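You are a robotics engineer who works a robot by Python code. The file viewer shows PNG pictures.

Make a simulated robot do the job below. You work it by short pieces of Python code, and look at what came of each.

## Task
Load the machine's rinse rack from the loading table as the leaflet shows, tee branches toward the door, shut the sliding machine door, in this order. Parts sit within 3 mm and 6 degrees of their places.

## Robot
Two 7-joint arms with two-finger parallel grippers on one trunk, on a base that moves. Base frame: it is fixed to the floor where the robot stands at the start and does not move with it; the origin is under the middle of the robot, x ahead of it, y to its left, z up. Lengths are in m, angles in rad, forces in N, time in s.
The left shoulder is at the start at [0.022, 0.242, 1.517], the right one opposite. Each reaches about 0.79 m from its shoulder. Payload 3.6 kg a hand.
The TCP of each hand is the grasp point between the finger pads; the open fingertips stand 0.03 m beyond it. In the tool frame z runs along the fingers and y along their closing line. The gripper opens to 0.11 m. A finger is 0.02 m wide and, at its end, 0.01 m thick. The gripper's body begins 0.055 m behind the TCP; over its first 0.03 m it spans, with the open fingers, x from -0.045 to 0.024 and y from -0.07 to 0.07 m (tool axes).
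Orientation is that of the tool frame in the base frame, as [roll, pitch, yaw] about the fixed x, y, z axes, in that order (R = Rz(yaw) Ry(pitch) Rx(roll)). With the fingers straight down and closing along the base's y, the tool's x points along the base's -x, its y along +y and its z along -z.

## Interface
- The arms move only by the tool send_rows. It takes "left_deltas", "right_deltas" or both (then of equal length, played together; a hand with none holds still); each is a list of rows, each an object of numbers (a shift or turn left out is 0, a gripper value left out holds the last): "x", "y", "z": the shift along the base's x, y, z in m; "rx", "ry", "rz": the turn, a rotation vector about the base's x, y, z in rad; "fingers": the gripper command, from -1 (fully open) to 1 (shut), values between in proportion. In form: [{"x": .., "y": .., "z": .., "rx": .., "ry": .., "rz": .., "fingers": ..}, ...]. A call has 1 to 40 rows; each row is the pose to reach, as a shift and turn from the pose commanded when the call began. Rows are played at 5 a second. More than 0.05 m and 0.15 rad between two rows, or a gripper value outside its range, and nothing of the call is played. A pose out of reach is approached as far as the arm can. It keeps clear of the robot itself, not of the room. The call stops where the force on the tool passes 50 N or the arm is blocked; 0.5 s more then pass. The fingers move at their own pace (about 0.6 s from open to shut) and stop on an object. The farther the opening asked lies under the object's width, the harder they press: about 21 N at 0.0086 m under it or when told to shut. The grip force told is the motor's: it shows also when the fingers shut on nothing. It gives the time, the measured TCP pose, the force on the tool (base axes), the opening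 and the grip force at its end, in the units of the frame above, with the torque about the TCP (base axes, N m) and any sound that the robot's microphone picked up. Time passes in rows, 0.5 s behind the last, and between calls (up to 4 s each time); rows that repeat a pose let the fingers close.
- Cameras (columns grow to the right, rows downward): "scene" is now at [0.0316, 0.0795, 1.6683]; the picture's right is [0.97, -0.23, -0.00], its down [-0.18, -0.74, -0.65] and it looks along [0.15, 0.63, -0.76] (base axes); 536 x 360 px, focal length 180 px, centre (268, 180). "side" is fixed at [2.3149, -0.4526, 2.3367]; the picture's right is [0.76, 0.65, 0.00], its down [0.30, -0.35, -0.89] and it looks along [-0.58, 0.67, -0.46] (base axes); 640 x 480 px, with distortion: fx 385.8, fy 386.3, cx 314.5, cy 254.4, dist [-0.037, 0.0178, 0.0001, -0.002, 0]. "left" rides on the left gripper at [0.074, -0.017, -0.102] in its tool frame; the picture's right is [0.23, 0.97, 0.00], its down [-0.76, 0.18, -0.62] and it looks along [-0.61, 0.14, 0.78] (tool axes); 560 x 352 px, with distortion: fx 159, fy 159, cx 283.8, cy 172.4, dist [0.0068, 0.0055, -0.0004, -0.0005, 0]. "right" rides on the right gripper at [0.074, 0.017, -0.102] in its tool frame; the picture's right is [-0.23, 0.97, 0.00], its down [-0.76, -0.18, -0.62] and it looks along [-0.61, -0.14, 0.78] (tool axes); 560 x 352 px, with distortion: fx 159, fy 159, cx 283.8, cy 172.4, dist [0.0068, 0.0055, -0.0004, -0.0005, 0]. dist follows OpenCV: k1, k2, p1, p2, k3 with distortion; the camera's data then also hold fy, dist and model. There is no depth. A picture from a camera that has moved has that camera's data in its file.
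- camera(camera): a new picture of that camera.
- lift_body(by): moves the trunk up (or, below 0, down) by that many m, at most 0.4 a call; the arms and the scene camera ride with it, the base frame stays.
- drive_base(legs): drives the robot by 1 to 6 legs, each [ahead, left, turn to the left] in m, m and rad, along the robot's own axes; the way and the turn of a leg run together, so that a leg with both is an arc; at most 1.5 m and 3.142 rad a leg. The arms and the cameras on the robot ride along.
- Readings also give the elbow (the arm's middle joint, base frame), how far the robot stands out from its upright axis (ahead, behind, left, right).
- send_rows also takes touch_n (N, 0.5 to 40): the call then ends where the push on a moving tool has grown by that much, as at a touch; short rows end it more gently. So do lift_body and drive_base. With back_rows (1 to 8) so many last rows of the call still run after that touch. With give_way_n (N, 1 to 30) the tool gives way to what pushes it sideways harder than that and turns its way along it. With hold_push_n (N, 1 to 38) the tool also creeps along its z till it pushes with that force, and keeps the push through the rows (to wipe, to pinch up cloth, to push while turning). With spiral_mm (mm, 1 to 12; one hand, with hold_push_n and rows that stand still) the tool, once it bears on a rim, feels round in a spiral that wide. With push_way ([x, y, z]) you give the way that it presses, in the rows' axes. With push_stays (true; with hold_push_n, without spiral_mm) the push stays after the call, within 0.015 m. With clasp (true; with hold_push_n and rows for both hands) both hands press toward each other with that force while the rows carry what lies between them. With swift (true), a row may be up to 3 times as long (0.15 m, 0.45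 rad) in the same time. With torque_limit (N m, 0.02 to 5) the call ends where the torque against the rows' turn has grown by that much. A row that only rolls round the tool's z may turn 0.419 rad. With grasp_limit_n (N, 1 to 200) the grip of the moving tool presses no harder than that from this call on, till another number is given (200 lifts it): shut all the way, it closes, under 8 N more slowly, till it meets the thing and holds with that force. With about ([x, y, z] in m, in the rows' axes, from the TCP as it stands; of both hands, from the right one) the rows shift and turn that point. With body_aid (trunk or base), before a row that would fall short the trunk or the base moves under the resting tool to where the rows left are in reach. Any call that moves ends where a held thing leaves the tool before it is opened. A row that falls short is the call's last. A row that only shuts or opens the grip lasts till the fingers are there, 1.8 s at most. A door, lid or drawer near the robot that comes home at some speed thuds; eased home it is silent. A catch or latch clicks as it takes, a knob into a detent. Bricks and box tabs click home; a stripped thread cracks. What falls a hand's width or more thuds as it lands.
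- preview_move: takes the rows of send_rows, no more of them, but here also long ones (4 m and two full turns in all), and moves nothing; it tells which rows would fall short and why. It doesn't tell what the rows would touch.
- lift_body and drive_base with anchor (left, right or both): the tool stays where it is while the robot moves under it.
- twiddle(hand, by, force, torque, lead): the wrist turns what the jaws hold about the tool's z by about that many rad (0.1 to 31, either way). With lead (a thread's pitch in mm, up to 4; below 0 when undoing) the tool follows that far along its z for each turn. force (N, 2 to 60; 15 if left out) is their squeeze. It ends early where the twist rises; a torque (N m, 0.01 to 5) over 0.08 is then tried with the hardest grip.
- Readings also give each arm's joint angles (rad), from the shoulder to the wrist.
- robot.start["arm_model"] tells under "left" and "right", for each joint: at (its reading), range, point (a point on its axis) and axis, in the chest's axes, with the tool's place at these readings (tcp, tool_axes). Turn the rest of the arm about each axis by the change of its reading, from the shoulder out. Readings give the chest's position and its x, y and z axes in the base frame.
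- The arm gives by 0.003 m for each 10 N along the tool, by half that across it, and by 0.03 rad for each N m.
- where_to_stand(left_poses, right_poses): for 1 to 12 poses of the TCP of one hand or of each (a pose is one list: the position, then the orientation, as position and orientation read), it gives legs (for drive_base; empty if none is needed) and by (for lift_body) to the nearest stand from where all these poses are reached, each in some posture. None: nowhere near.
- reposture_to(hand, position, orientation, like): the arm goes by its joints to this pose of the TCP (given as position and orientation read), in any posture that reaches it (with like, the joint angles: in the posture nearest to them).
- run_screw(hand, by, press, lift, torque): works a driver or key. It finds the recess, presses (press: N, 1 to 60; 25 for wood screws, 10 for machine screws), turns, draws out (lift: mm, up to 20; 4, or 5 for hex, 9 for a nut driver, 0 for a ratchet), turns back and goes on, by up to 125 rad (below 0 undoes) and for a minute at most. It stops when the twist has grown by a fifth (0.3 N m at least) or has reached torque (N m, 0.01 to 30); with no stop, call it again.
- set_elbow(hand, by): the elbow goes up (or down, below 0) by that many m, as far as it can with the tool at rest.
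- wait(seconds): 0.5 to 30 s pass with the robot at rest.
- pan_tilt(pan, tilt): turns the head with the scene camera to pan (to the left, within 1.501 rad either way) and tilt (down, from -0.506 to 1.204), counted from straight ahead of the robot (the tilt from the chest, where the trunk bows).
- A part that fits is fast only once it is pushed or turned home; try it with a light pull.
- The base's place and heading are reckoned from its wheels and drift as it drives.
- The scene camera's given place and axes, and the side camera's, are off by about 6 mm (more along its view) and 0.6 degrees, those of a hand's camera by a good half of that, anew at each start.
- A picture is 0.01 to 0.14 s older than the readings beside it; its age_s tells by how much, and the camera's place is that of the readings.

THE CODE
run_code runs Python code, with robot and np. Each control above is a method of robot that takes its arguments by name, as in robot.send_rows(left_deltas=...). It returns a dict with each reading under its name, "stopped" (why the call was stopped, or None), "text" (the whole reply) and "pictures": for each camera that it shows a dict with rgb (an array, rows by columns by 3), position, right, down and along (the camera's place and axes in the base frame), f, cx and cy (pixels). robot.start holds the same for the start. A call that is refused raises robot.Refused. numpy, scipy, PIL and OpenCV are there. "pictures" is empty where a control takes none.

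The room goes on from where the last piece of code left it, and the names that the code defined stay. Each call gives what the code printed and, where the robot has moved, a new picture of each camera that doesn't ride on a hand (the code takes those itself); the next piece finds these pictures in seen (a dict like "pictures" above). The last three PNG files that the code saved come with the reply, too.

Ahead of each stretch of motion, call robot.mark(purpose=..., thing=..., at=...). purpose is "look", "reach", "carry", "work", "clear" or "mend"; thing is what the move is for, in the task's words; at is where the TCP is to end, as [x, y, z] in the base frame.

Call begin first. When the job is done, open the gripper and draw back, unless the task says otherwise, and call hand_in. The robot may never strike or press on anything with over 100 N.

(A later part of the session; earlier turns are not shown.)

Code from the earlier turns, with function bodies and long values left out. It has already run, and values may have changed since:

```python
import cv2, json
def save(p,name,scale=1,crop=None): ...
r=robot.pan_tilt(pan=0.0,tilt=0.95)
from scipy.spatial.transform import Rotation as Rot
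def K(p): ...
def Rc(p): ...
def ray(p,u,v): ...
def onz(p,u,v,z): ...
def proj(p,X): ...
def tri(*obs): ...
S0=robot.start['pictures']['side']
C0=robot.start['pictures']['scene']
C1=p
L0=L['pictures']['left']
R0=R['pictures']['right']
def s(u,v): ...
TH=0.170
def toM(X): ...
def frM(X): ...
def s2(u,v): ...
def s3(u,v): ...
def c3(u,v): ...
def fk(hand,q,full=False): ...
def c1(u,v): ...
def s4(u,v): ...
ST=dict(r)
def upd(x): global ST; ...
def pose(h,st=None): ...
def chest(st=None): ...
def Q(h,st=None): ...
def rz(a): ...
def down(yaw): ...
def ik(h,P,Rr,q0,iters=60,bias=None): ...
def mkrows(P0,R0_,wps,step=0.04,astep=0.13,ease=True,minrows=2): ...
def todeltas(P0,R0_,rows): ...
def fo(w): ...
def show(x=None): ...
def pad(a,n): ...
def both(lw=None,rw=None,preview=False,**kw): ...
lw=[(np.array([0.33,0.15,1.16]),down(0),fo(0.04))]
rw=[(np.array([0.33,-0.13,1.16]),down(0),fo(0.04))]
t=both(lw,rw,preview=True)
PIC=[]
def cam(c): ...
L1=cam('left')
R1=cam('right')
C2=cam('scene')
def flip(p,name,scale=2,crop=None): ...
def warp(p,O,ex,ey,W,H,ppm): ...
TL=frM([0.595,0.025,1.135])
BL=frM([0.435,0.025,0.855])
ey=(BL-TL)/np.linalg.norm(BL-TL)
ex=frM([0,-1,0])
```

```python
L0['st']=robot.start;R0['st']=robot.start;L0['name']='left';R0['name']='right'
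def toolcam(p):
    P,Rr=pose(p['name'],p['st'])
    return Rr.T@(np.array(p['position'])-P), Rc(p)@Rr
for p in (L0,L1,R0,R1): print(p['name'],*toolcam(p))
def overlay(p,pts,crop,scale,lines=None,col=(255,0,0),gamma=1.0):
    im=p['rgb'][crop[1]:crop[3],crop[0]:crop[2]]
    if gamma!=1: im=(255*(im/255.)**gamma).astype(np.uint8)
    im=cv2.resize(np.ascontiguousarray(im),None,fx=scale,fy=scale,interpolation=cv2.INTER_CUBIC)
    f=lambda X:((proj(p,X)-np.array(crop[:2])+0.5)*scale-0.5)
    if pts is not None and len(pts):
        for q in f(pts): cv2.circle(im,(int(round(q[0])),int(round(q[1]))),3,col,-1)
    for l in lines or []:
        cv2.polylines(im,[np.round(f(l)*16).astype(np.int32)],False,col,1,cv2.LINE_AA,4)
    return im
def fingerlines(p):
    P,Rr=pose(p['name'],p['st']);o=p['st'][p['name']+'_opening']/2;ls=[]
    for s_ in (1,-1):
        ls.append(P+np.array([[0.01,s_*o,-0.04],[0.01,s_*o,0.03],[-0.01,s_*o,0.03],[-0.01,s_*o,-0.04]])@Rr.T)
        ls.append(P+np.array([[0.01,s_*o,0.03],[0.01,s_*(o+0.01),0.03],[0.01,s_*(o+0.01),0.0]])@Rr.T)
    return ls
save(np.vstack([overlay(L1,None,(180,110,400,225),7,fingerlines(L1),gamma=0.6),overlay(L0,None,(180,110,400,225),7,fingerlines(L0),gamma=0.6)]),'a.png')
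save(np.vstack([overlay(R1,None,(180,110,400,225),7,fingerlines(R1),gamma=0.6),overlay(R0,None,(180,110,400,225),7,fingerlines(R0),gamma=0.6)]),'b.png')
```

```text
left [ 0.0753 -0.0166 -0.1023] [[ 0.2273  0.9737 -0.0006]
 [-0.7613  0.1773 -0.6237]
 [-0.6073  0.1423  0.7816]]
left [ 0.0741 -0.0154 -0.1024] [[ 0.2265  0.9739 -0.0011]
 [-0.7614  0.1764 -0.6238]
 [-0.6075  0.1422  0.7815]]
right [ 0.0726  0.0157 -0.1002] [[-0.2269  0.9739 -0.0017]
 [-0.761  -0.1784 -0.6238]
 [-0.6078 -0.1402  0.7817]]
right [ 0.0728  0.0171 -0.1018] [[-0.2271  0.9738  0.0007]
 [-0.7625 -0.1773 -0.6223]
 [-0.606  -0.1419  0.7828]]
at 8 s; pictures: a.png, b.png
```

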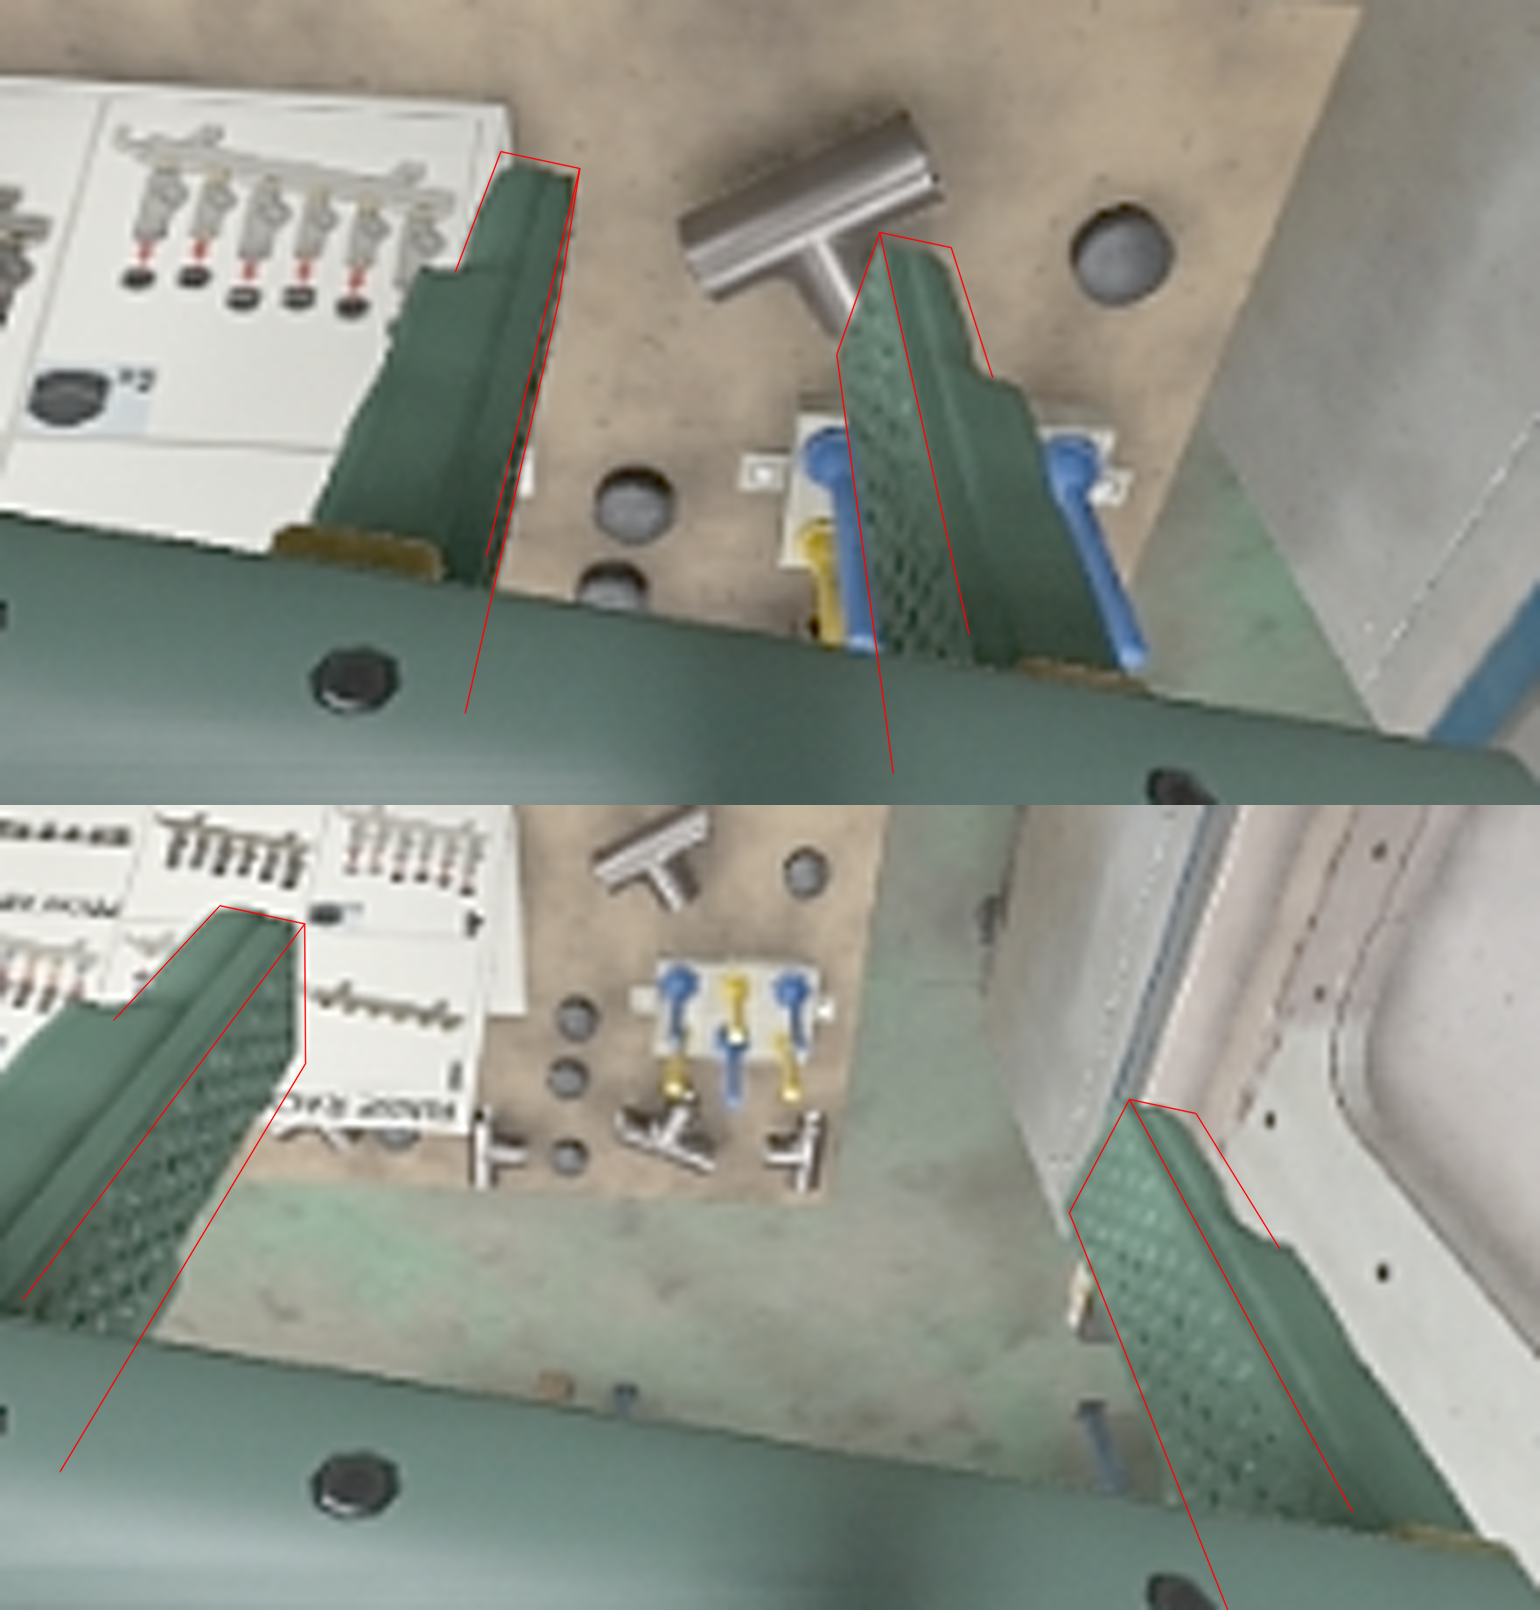

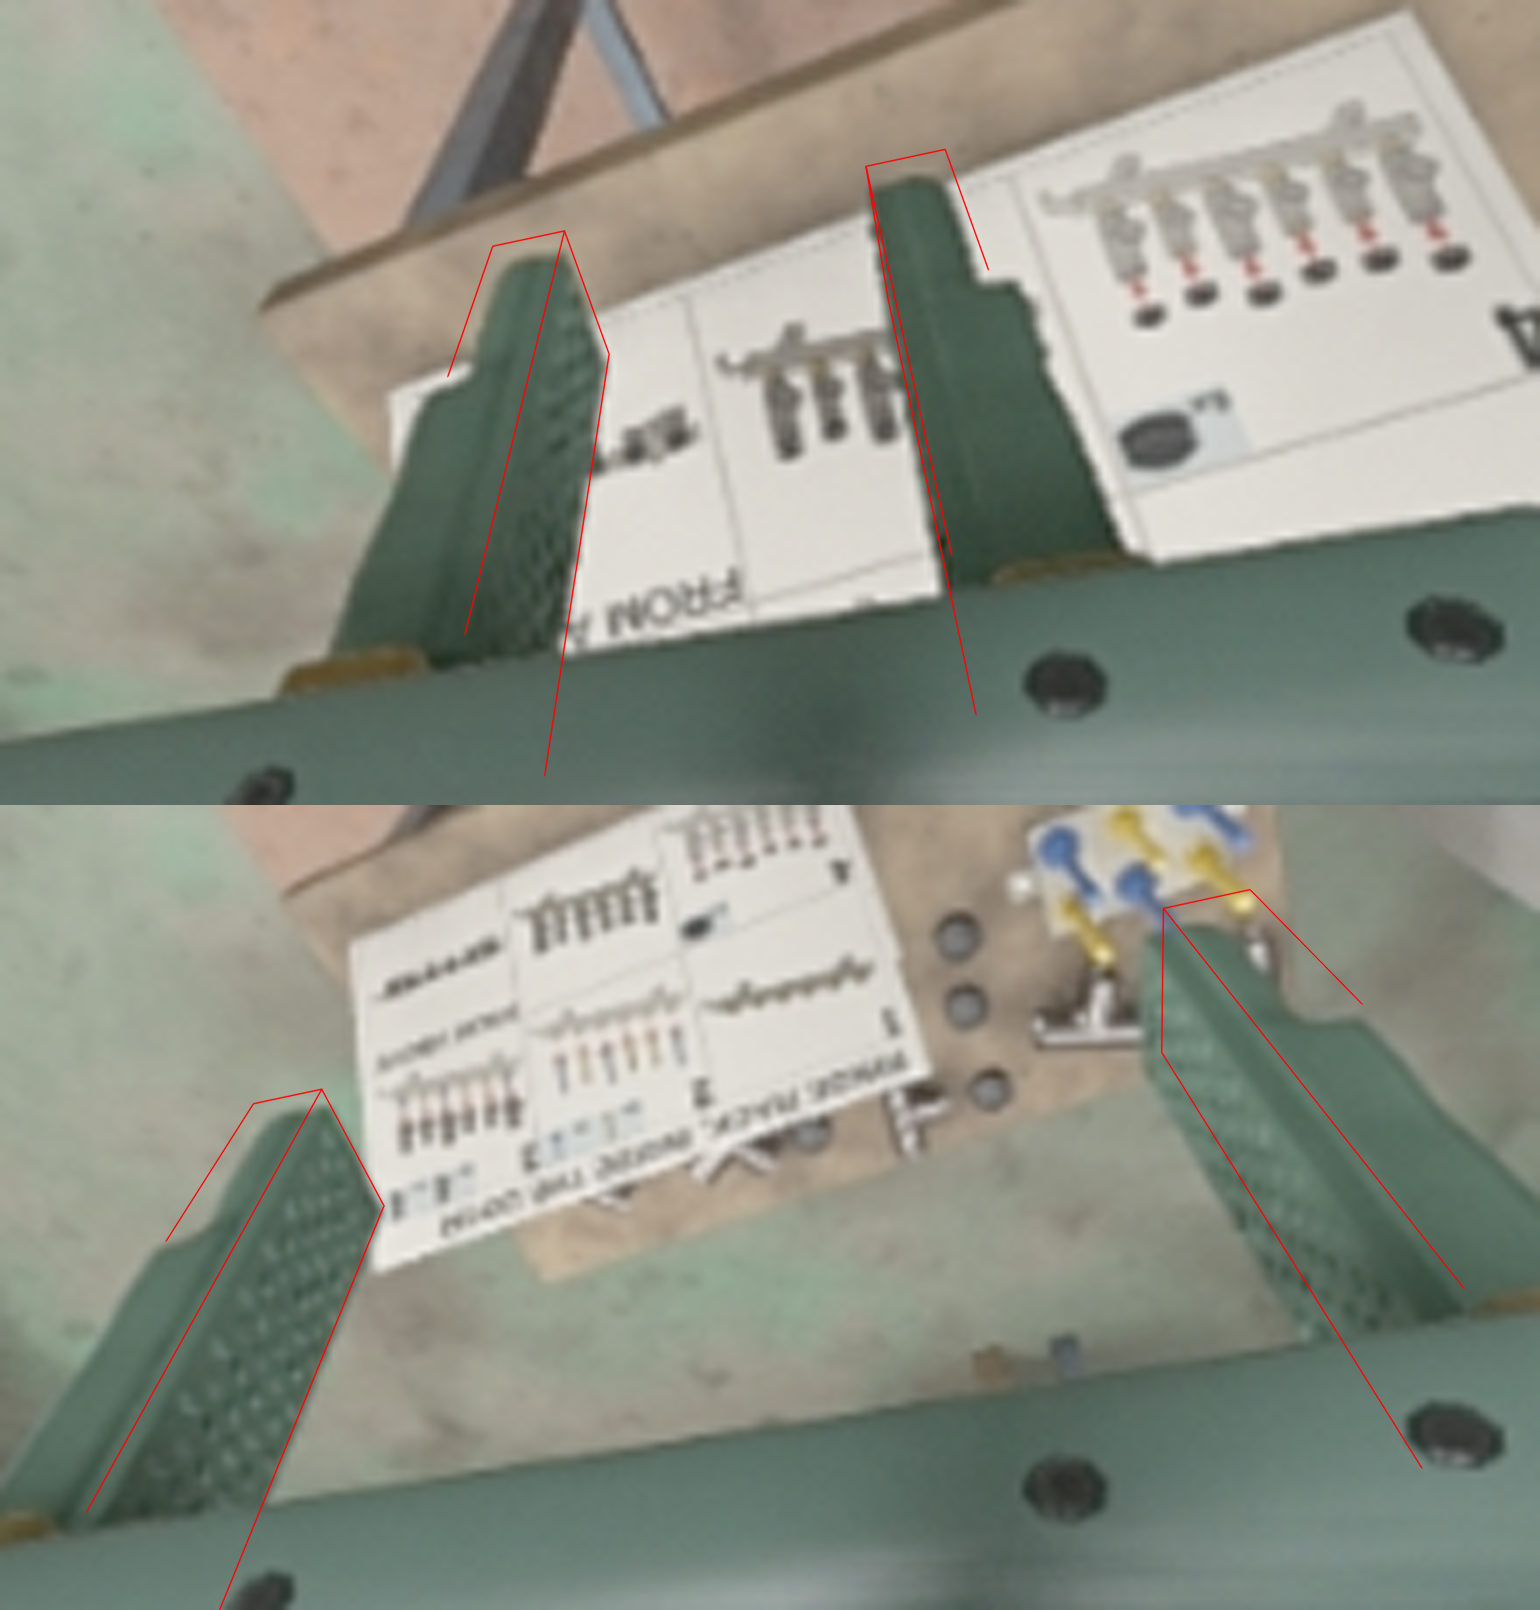

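```python
def l1(u,v): return (L1,u/2.5,v/2.5)
def r1(u,v): return (R1,u/2.5,v/2.5)
for z in (0.05,0.15,0.3):
    print(z,[onz(*l1(*q),z)[:2] for q in [(560,10),(600,42),(660,62),(720,73),(760,70),(778,55),(790,10)]])
    print(z,[onz(*r1(*q),z)[:2] for q in [(622,5),(637,65),(682,85),(720,78),(800,48),(862,5)]])
print('leg foot',tri(l1(775,190),r1(897,122),c1(682,805)))
print(toM(onz(*l1(768,185),0)),toM(onz(*l1(768,208),0)),toM(onz(*l1(790,185),0)),toM(onz(*r1(892,115),0)),toM(onz(*r1(895,142),0)),toM(onz(*r1(915,106),0)))
print('table corner',*tri(l1(935,275),r1(1398,30),c1(548,728)))
print('table corner2',*tri(l1(107,216),r1(543,385),c1(1030,648)))
```

```text
0.05 [array([ 0.1671, -0.2102]), array([ 0.1948, -0.1268]), array([0.1955, 0.0045]), array([0.1822, 0.1388]), array([0.1571, 0.2251]), array([0.1253, 0.2565]), array([0.0564, 0.2584])]
0.05 [array([ 0.0475, -0.2523]), array([ 0.1393, -0.2529]), array([ 0.1937, -0.1641]), array([ 0.2019, -0.0769]), array([0.1952, 0.1035]), array([0.1622, 0.2338])]
0.15 [array([ 0.1742, -0.1819]), array([ 0.1996, -0.1054]), array([0.2003, 0.015 ]), array([0.1881, 0.1383]), array([0.1651, 0.2175]), array([0.1359, 0.2462]), array([0.0727, 0.248 ])]
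0.15 [array([ 0.0649, -0.2408]), array([ 0.1491, -0.2413]), array([ 0.199 , -0.1598]), array([ 0.2065, -0.0799]), array([0.2003, 0.0857]), array([0.1701, 0.2052])]
0.3 [array([ 0.1849, -0.1395]), array([ 0.2069, -0.0733]), array([0.2075, 0.0309]), array([0.197 , 0.1375]), array([0.1771, 0.206 ]), array([0.1518, 0.2308]), array([0.0971, 0.2324])]
0.3 [array([ 0.091 , -0.2235]), array([ 0.1638, -0.2239]), array([ 0.2069, -0.1534]), array([ 0.2134, -0.0843]), array([0.2081, 0.0589]), array([0.1819, 0.1623])]
leg foot (array([ 0.3792,  0.3538, -0.0568]), [0.0027, 0.0069, 0.0052])
[0.4145 0.2533 0.    ] [0.4688 0.2616 0.    ] [0.4111 0.3127 0.    ] [0.4129 0.2568 0.    ] [0.4709 0.2575 0.    ] [0.4176 0.3099 0.    ]
table corner [0.336  0.3957 0.8207] [0.0057, 0.0053, 0.0021]
table corner2 [ 0.451  -0.3595  0.8621] [0.0011, 0.0026, 0.0016]
at 8 s; pictures: none, as the robot has not moved
```

```python
def baseM(st=None):
    b=(st or ST)['robot x, y, heading'];m=toM([b[0],b[1],0]);return np.array([m[0],m[1],b[2]-TH])
def leg(a,b):
    d=rz(-a[2])[:2,:2]@(np.array(b[:2])-np.array(a[:2]));ph=b[2]-a[2]
    v=rz(-ph/2)[:2,:2]@d*((ph/2)/np.sin(ph/2) if abs(ph)>1e-6 else 1)
    return [float(v[0]),float(v[1]),float(ph)]
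A=[0.20,0.06,0.05]
lg=leg(baseM(),A);print(lg)
robot.mark(purpose="reach", thing="pegs on the loading table", at=[float(x) for x in frM([0.52,0.225,1.16])])
upd(robot.drive_base(legs=[lg]));show()
L2=cam('left');R2=cam('right');C3=cam('scene')
for p in (L2,R2): print(p['name'],toolcam(p)[0])
save(L2,'a.png',2.5);save(R2,'b.png',2.5);save(C3,'c.png',3)
```

```text
[0.19477799026507175, 0.07535018566878611, 0.21800000000000003]
left M [0.5237 0.2234 1.1586] rpy [-3.14   0.001 -2.93 ] F [0.4, 0.1, 0.6] T [0.03, -0.05, 0.04] open 0.04 0.1 
   q [1.721, 0.735, -1.78, 2.251, -2.1, 1.695, -2.147] elbowM [0.4685 0.5026 1.3933]
right M [ 0.535  -0.0548  1.1571] rpy [-3.14   0.    -2.931] F [0.4, -0.2, 0.2] T [0.0, -0.01, 0.0] open 0.04 0.2 
   q [1.848, 0.642, -1.916, 2.225, -1.986, 1.545, -2.053] elbowM [ 0.5103 -0.3307  1.4237]
base M [0.2002 0.0648] 0.039 chest z 1.3705 t 10.9 out [0.387, 0.319, 0.496, 0.477]
left [ 0.0742 -0.0159 -0.1012]
right [ 0.071   0.0175 -0.1024]
at 11 s; pictures: scene, side, a.png, b.png, c.png
```

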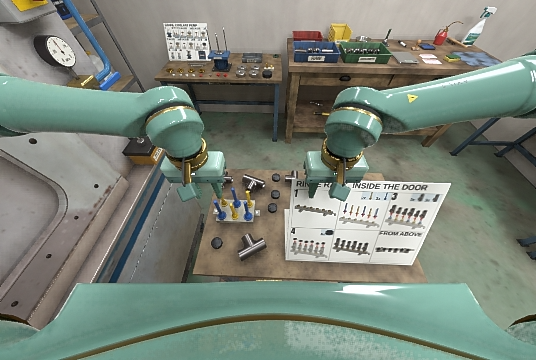

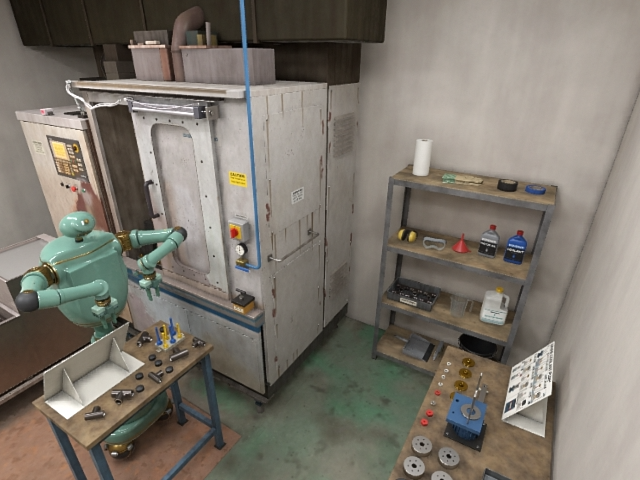

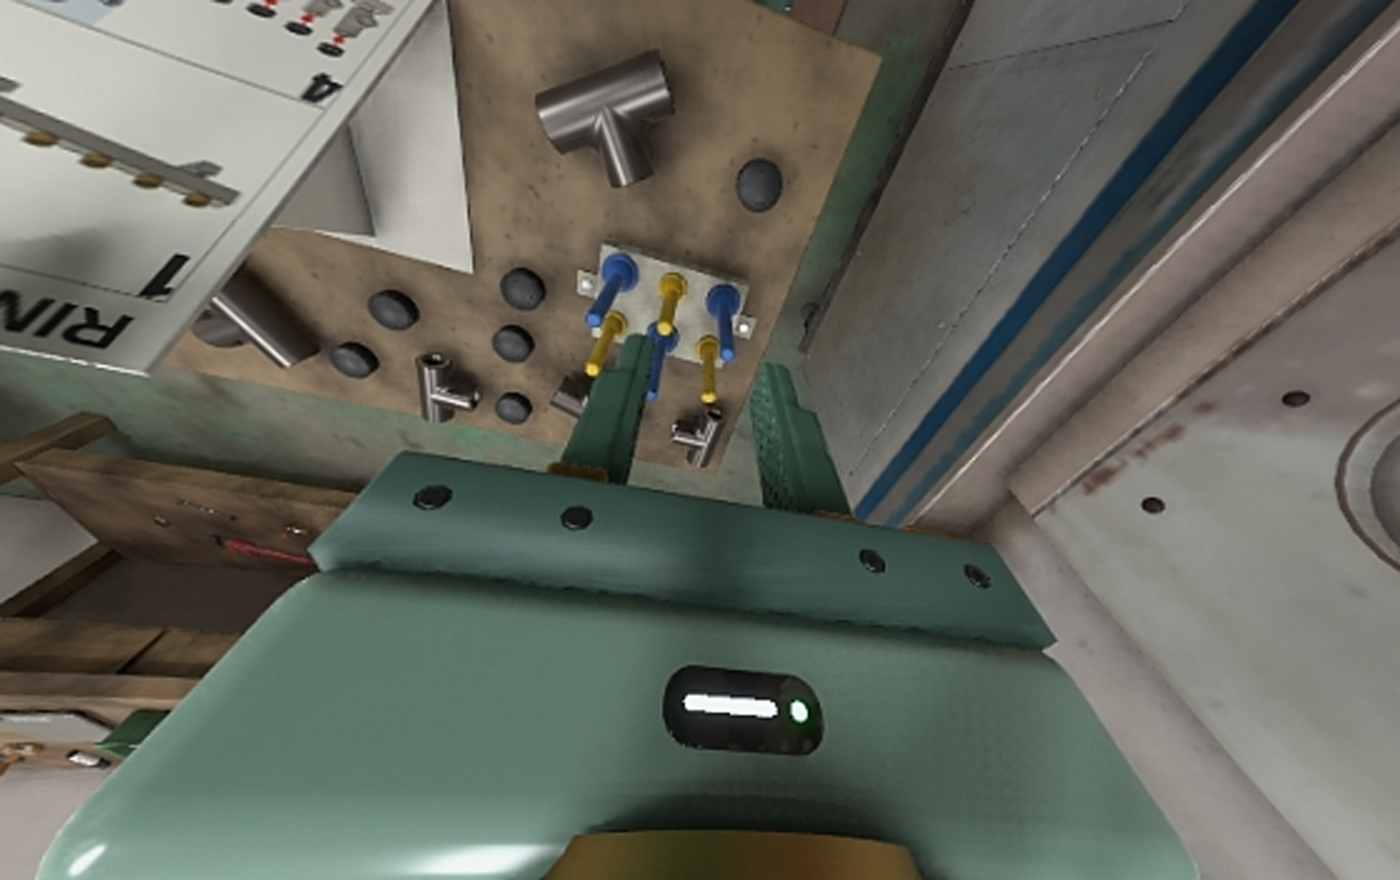

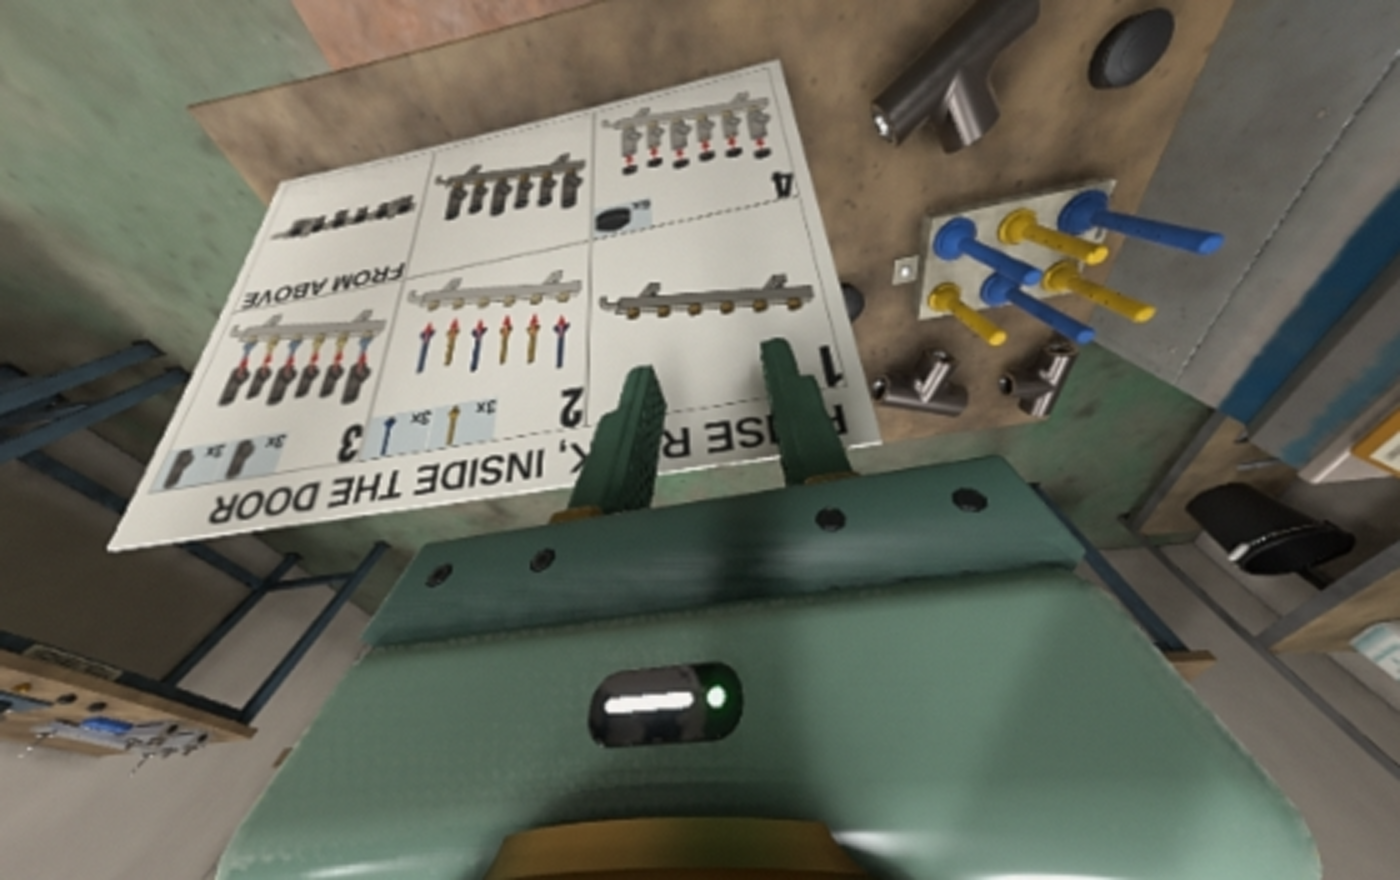

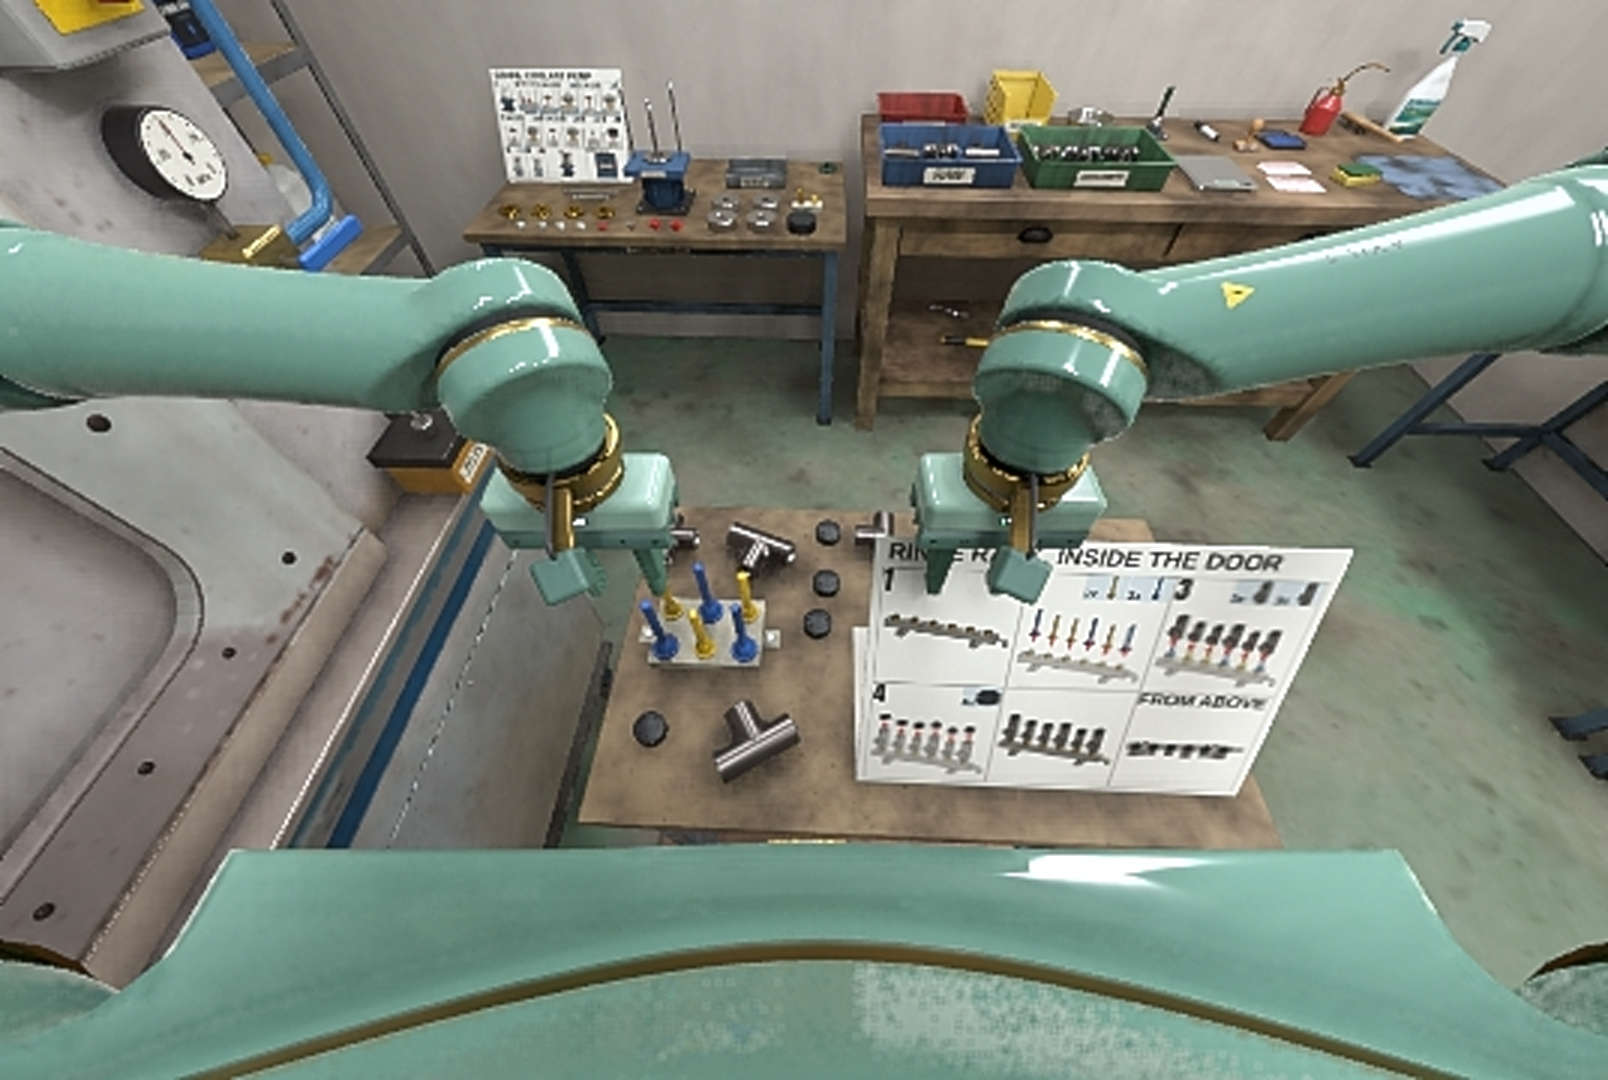

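```python
from scipy.optimize import least_squares
from scipy.sparse import lil_matrix
C0['name']='scene';C0['st']=robot.start;C1['name']='scene';C1['st']=r;S0['name']='side'
# mask of own gripper body in hand cams
def handmask(p):
    m=np.ones(p['rgb'].shape[:2],np.uint8)
    if p['name']=='left': poly=np.array([(0,352),(15,335),(120,225),(120,217),(158,176),(400,213),(428,255),(485,352)])
    elif p['name']=='right': poly=np.array([(82,352),(140,255),(167,213),(403,178),(438,218),(535,335),(535,352)])
    else: return m
    cv2.fillPoly(m,[poly.astype(np.int32)],0)
    P,Rr=pose(p['name'],p['st']);o=p['st'][p['name']+'_opening']/2
    for s_ in (1,-1):
        X=np.array([[x,s_*(o+y),z] for x in (-0.013,0.013) for y,z in ((-0.002,0.032),(0.013,0.032),(0.022,0.0),(0.028,-0.05),(-0.002,-0.05))])
        cv2.fillPoly(m,[cv2.convexHull(proj(p,P+X@Rr.T).astype(np.int32))],0)
    return m
def pj(p,X):
    c=(np.atleast_2d(X)-np.array(p['position']))@Rc(p).T
    x=c[:,0]/c[:,2];y=c[:,1]/c[:,2]
    if 'dist' in p:
        k1,k2,p1,p2,k3=p['dist'];r2=x*x+y*y;g=1+k1*r2+k2*r2*r2
        x,y=x*g+2*p1*x*y+p2*(r2+2*x*x),y*g+p1*(r2+2*y*y)+2*p2*x*y
    return np.c_[p['f']*x+p['cx'],p.get('fy',p['f'])*y+p['cy']],c[:,2]
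def pwarp(p,O,ex,ey,W,H,ppm):
    uu,vv=np.meshgrid(np.arange(int(W*ppm)),np.arange(int(H*ppm)))
    X=np.array(O)+uu[...,None]/ppm*np.array(ex)+vv[...,None]/ppm*np.array(ey)
    uv,z=pj(p,X.reshape(-1,3));uv[z<0.02]=-100
    mu=uv[:,0].reshape(uu.shape).astype(np.float32);mv=uv[:,1].reshape(uu.shape).astype(np.float32)
    im=cv2.remap(p['rgb'],mu,mv,cv2.INTER_CUBIC)
    m=cv2.remap(handmask(p),mu,mv,cv2.INTER_NEAREST)
    return im,m
def ncc_match(g0,g1,m1,x,y,hw,sr):
    H,W=g0.shape
    if x-hw-sr<0 or y-hw-sr<0 or x+hw+sr>=W or y+hw+sr>=H: return None
    T=g0[y-hw:y+hw+1,x-hw:x+hw+1];I=g1[y-hw-sr:y+hw+sr+1,x-hw-sr:x+hw+sr+1]
    c=cv2.matchTemplate(I,T,cv2.TM_CCOEFF_NORMED);j,i=np.unravel_index(c.argmax(),c.shape)
    if i in (0,2*sr) or j in (0,2*sr): return None
    dx=0.5*(c[j,i-1]-c[j,i+1])/(c[j,i-1]-2*c[j,i]+c[j,i+1]);dy=0.5*(c[j-1,i]-c[j+1,i])/(c[j-1,i]-2*c[j,i]+c[j+1,i])
    xx,yy=x+i-sr,y+j-sr
    if m1[yy-hw:yy+hw+1,xx-hw:xx+hw+1].min()==0: return None
    return xx+dx,yy+dy,c[j,i]
def tracks(pics,ref,O,ex,ey,W,H,ppm,hw,sr,thr=0.85,n=60,blur=1.5,md=None):
    ws=[pwarp(p,O,ex,ey,W,H,ppm) for p in pics]
    gs=[cv2.GaussianBlur(cv2.cvtColor(w[0],cv2.COLOR_RGB2GRAY).astype(np.float32),(0,0),blur) for w in ws]
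    m=cv2.erode(ws[ref][1],np.ones((2*hw+1,2*hw+1),np.uint8))
    cs=cv2.goodFeaturesToTrack(gs[ref],n,0.01,md or hw,mask=m,blockSize=hw)
    out=[]
    if cs is None: return out
    for x,y in cs.reshape(-1,2).astype(int):
        X=lambda a,b:np.array(O)+a/ppm*np.array(ex)+b/ppm*np.array(ey)
        tr=[(pics[ref],pj(pics[ref],X(x,y))[0][0])]
        for k,p in enumerate(pics):
            if k==ref: continue
            mm=ncc_match(gs[ref],gs[k],ws[k][1],x,y,hw,sr)
            if mm and mm[2]>thr: tr.append((p,pj(p,X(mm[0],mm[1]))[0][0]))
        if len(tr)>1: out.append((X(x,y),tr))
    return out
pics=[L0,R0,C0,C1,L1,R1,C2,L2,R2,C3]
for k,p in enumerate(pics): p['id']=k; p['stn']=0 if k<7 else 1
TRK=[]
TRK+=[('leaf',)+t for t in tracks(pics,8,TL,ex,ey,0.45,0.33,1000,22,14,0.85,60,2.0)]
TRK+=[('leaf',)+t for t in tracks(pics,4,TL,ex,ey,0.45,0.33,1000,22,14,0.85,30,2.0)]
print(len(TRK),np.bincount([p['id'] for t in TRK for p,_ in t[2]],minlength=10))
ims=[pwarp(p,frM([0.85,0.35,0.857]),frM([0,-1,0]),frM([-1,0,0]),0.5,0.5,1000)[0] for p in (L1,R1,C2,L2,R2,C3)]
save(np.vstack([np.hstack(ims[:3]),np.hstack(ims[3:])]),'a.png')
ims=[pwarp(p,frM([0.2,0.633,1.4]),frM([1,0,0]),[0,0,-1],0.5,0.5,1000)[0] for p in (L1,R0,C2,L2,C1,C3)]
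save(np.vstack([np.hstack(ims[:3]),np.hstack(ims[3:])]),'b.png')
```

```text
77 [28 74 18 77 59  9 37  0 77 77]
at 11 s; pictures: a.png, b.png
```

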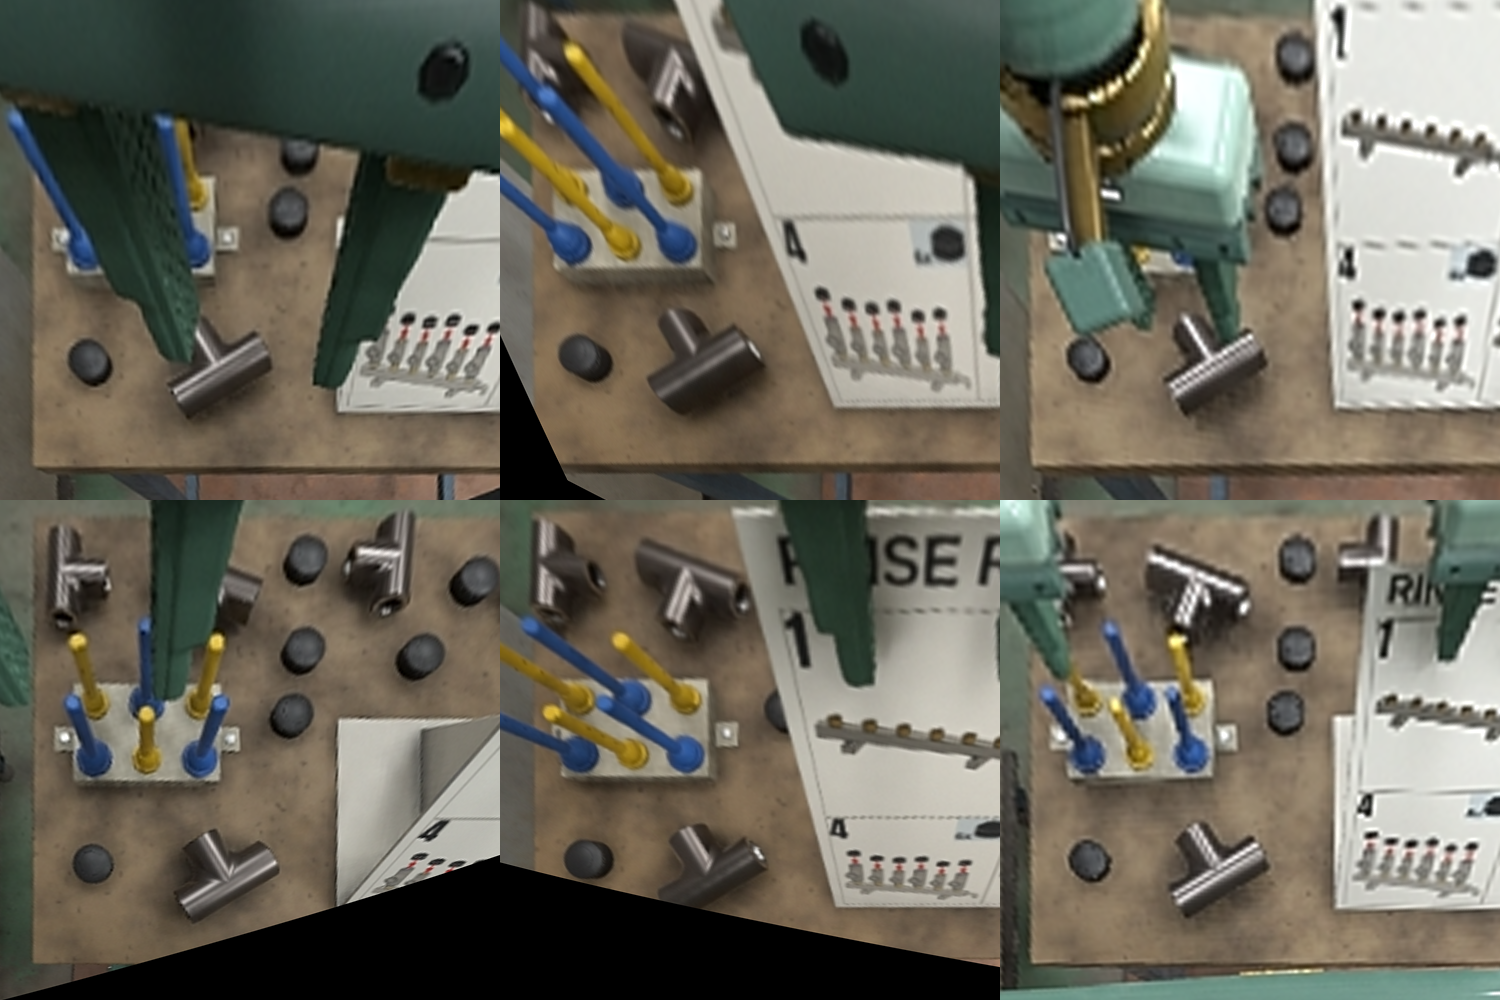

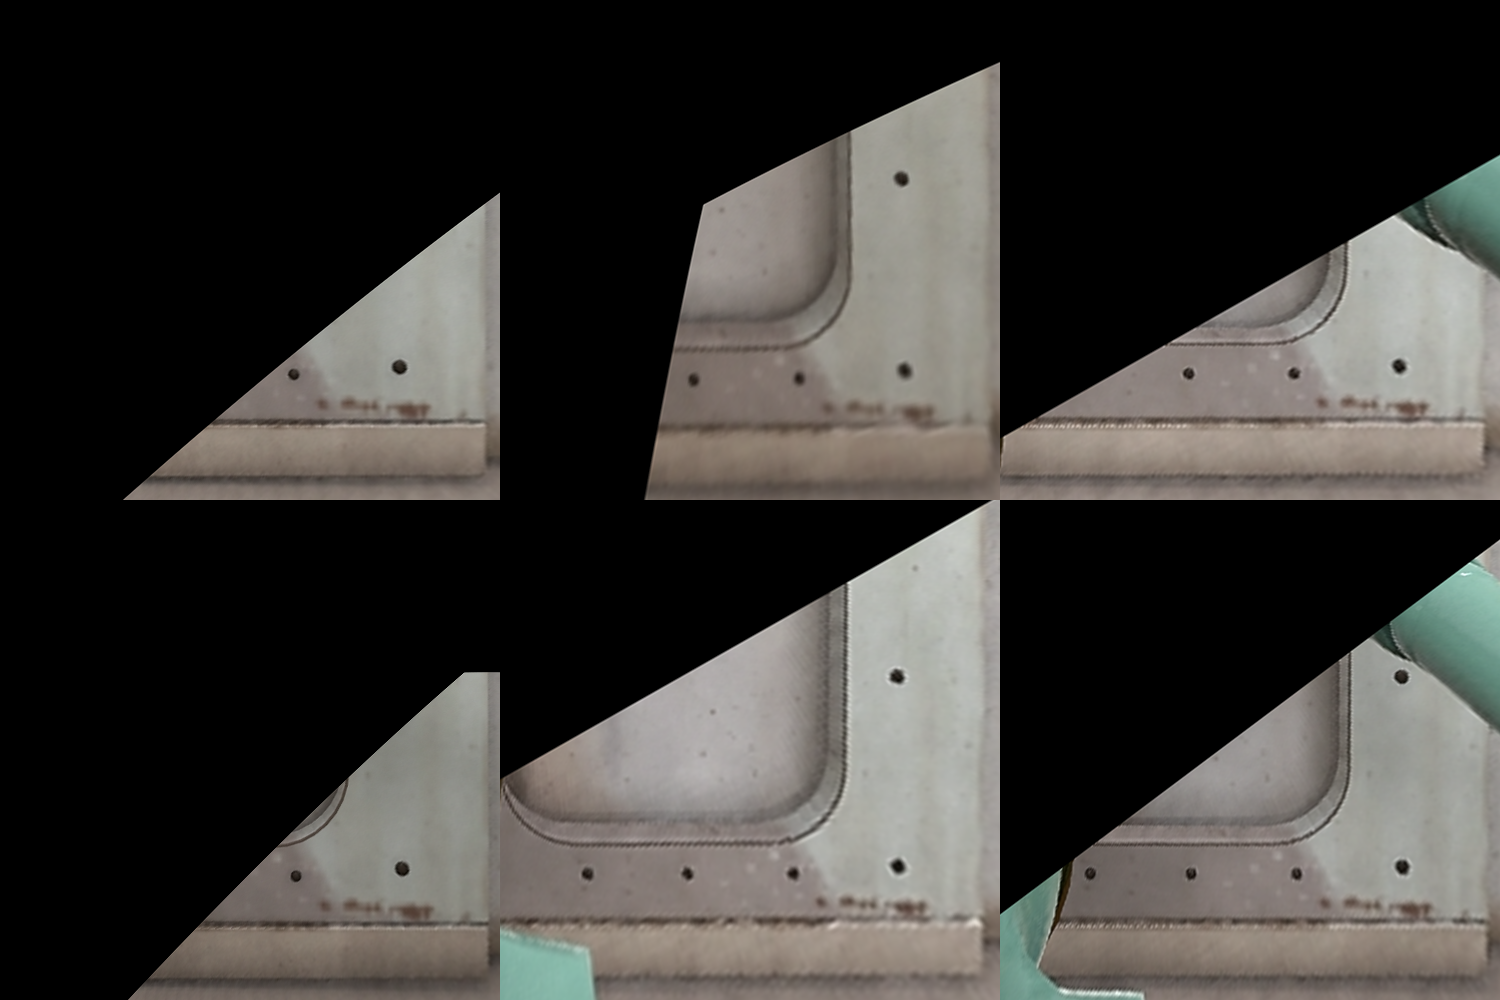

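```python
TRK+=[('table',)+t for t in tracks(pics,7,frM([0.85,0.35,0.857]),frM([0,-1,0]),frM([-1,0,0]),0.5,0.5,1000,16,10,0.8,150,1.5)]
TRK+=[('door',)+t for t in tracks(pics,9,frM([0.2,0.633,1.4]),frM([1,0,0]),[0,0,-1],0.5,0.5,1000,14,12,0.85,14,1.5)]
TRK+=[('floor',)+t for t in tracks(pics,3,frM([2.0,0.6,0]),frM([0,-1,0]),frM([-1,0,0]),2.4,1.9,200,14,6,0.85,150,1.2)]
TRK+=[('floor',)+t for t in tracks(pics,5,frM([1.0,0.6,0]),frM([0,-1,0]),frM([-1,0,0]),2.4,1.4,200,14,6,0.85,100,1.2)]
print(len(TRK),np.bincount([p['id'] for t in TRK for p,_ in t[2]],minlength=10))
def blob(p,u,v,r=11):
    g=cv2.cvtColor(p['rgb'],cv2.COLOR_RGB2GRAY).astype(float);G=p['rgb'][...,1].astype(float)-p['rgb'][...,0]
    u=int(round(u));v=int(round(v));w=G[v-r:v+r+1,u-r:u+r+1]
    bg=np.median(np.r_[w[0],w[-1],w[:,0],w[:,-1]]);m=np.clip((bg-w)/bg*2-0.5,0,1)
    m=cv2.morphologyEx(m.astype(np.float32),cv2.MORPH_OPEN,np.ones((3,3)))
    yy,xx=np.mgrid[-r:r+1,-r:r+1];return np.array([u+(m*xx).sum()/m.sum(),v+(m*yy).sum()/m.sum()])
SCR={'left':np.mean([[blob(p,u/2.5,v/2.5) for u,v in [(433,496),(576,517),(872,560),(977,576)]] for p in (L0,L1,L2)],0),
     'right':np.mean([[blob(p,u/2.5,v/2.5) for u,v in [(440,574),(542,560),(830,519),(969,500)]] for p in (R0,R1,R2)],0)}
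print(SCR)
NOM={}
for h,ps in (('left',(L0,L1,L2)),('right',(R0,R1,R2))):
    NOM[h]=(np.array([0.074,-0.017 if h=='left' else 0.017,-0.102]),Rot.from_matrix([toolcam(p)[1] for p in ps]).mean().as_matrix())
def tcam(h,base,mount=None):
    c=dict(base);pos,Rr=NOM[h]
    if mount is not None: pos=pos+Rr.T@mount[:3];Rr=Rot.from_rotvec(mount[3:]).as_matrix().T@Rr
    c['position']=pos;c['right'],c['down'],c['along']=Rr;return c
def fview(p,s_,mount=None):
    o=p['st'][p['name']+'_opening']/2
    im=warp(tcam(p['name'],p,mount),[0.01,s_*(o-0.01),0.04],[0,s_,0],[0,0,-1],0.04,0.08,9000)
    im=(255*(im/255.)**0.6).astype(np.uint8).copy()
    for a in (90,180): cv2.line(im,(a,0),(a,720),(255,0,0),1)
    for a in (90,360): cv2.line(im,(0,a),(360,a),(255,0,0),1)
    return im
save(np.vstack([np.hstack([fview(p,s_) for p in ps for s_ in (-1,1)]) for ps in ((L0,L2),(R0,R2))]),'a.png')
```

```text
226 [121 170  32 153 100  85  96  69  86 132]
{'left': array([[172.5643, 198.6009],
       [230.2604, 206.7394],
       [348.4204, 223.7909],
       [392.7959, 227.7823]]), 'right': array([[173.9362, 228.2318],
       [216.4751, 223.7476],
       [331.7043, 207.3886],
       [387.2737, 199.6228]])}
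at 11 s; pictures: a.png
```

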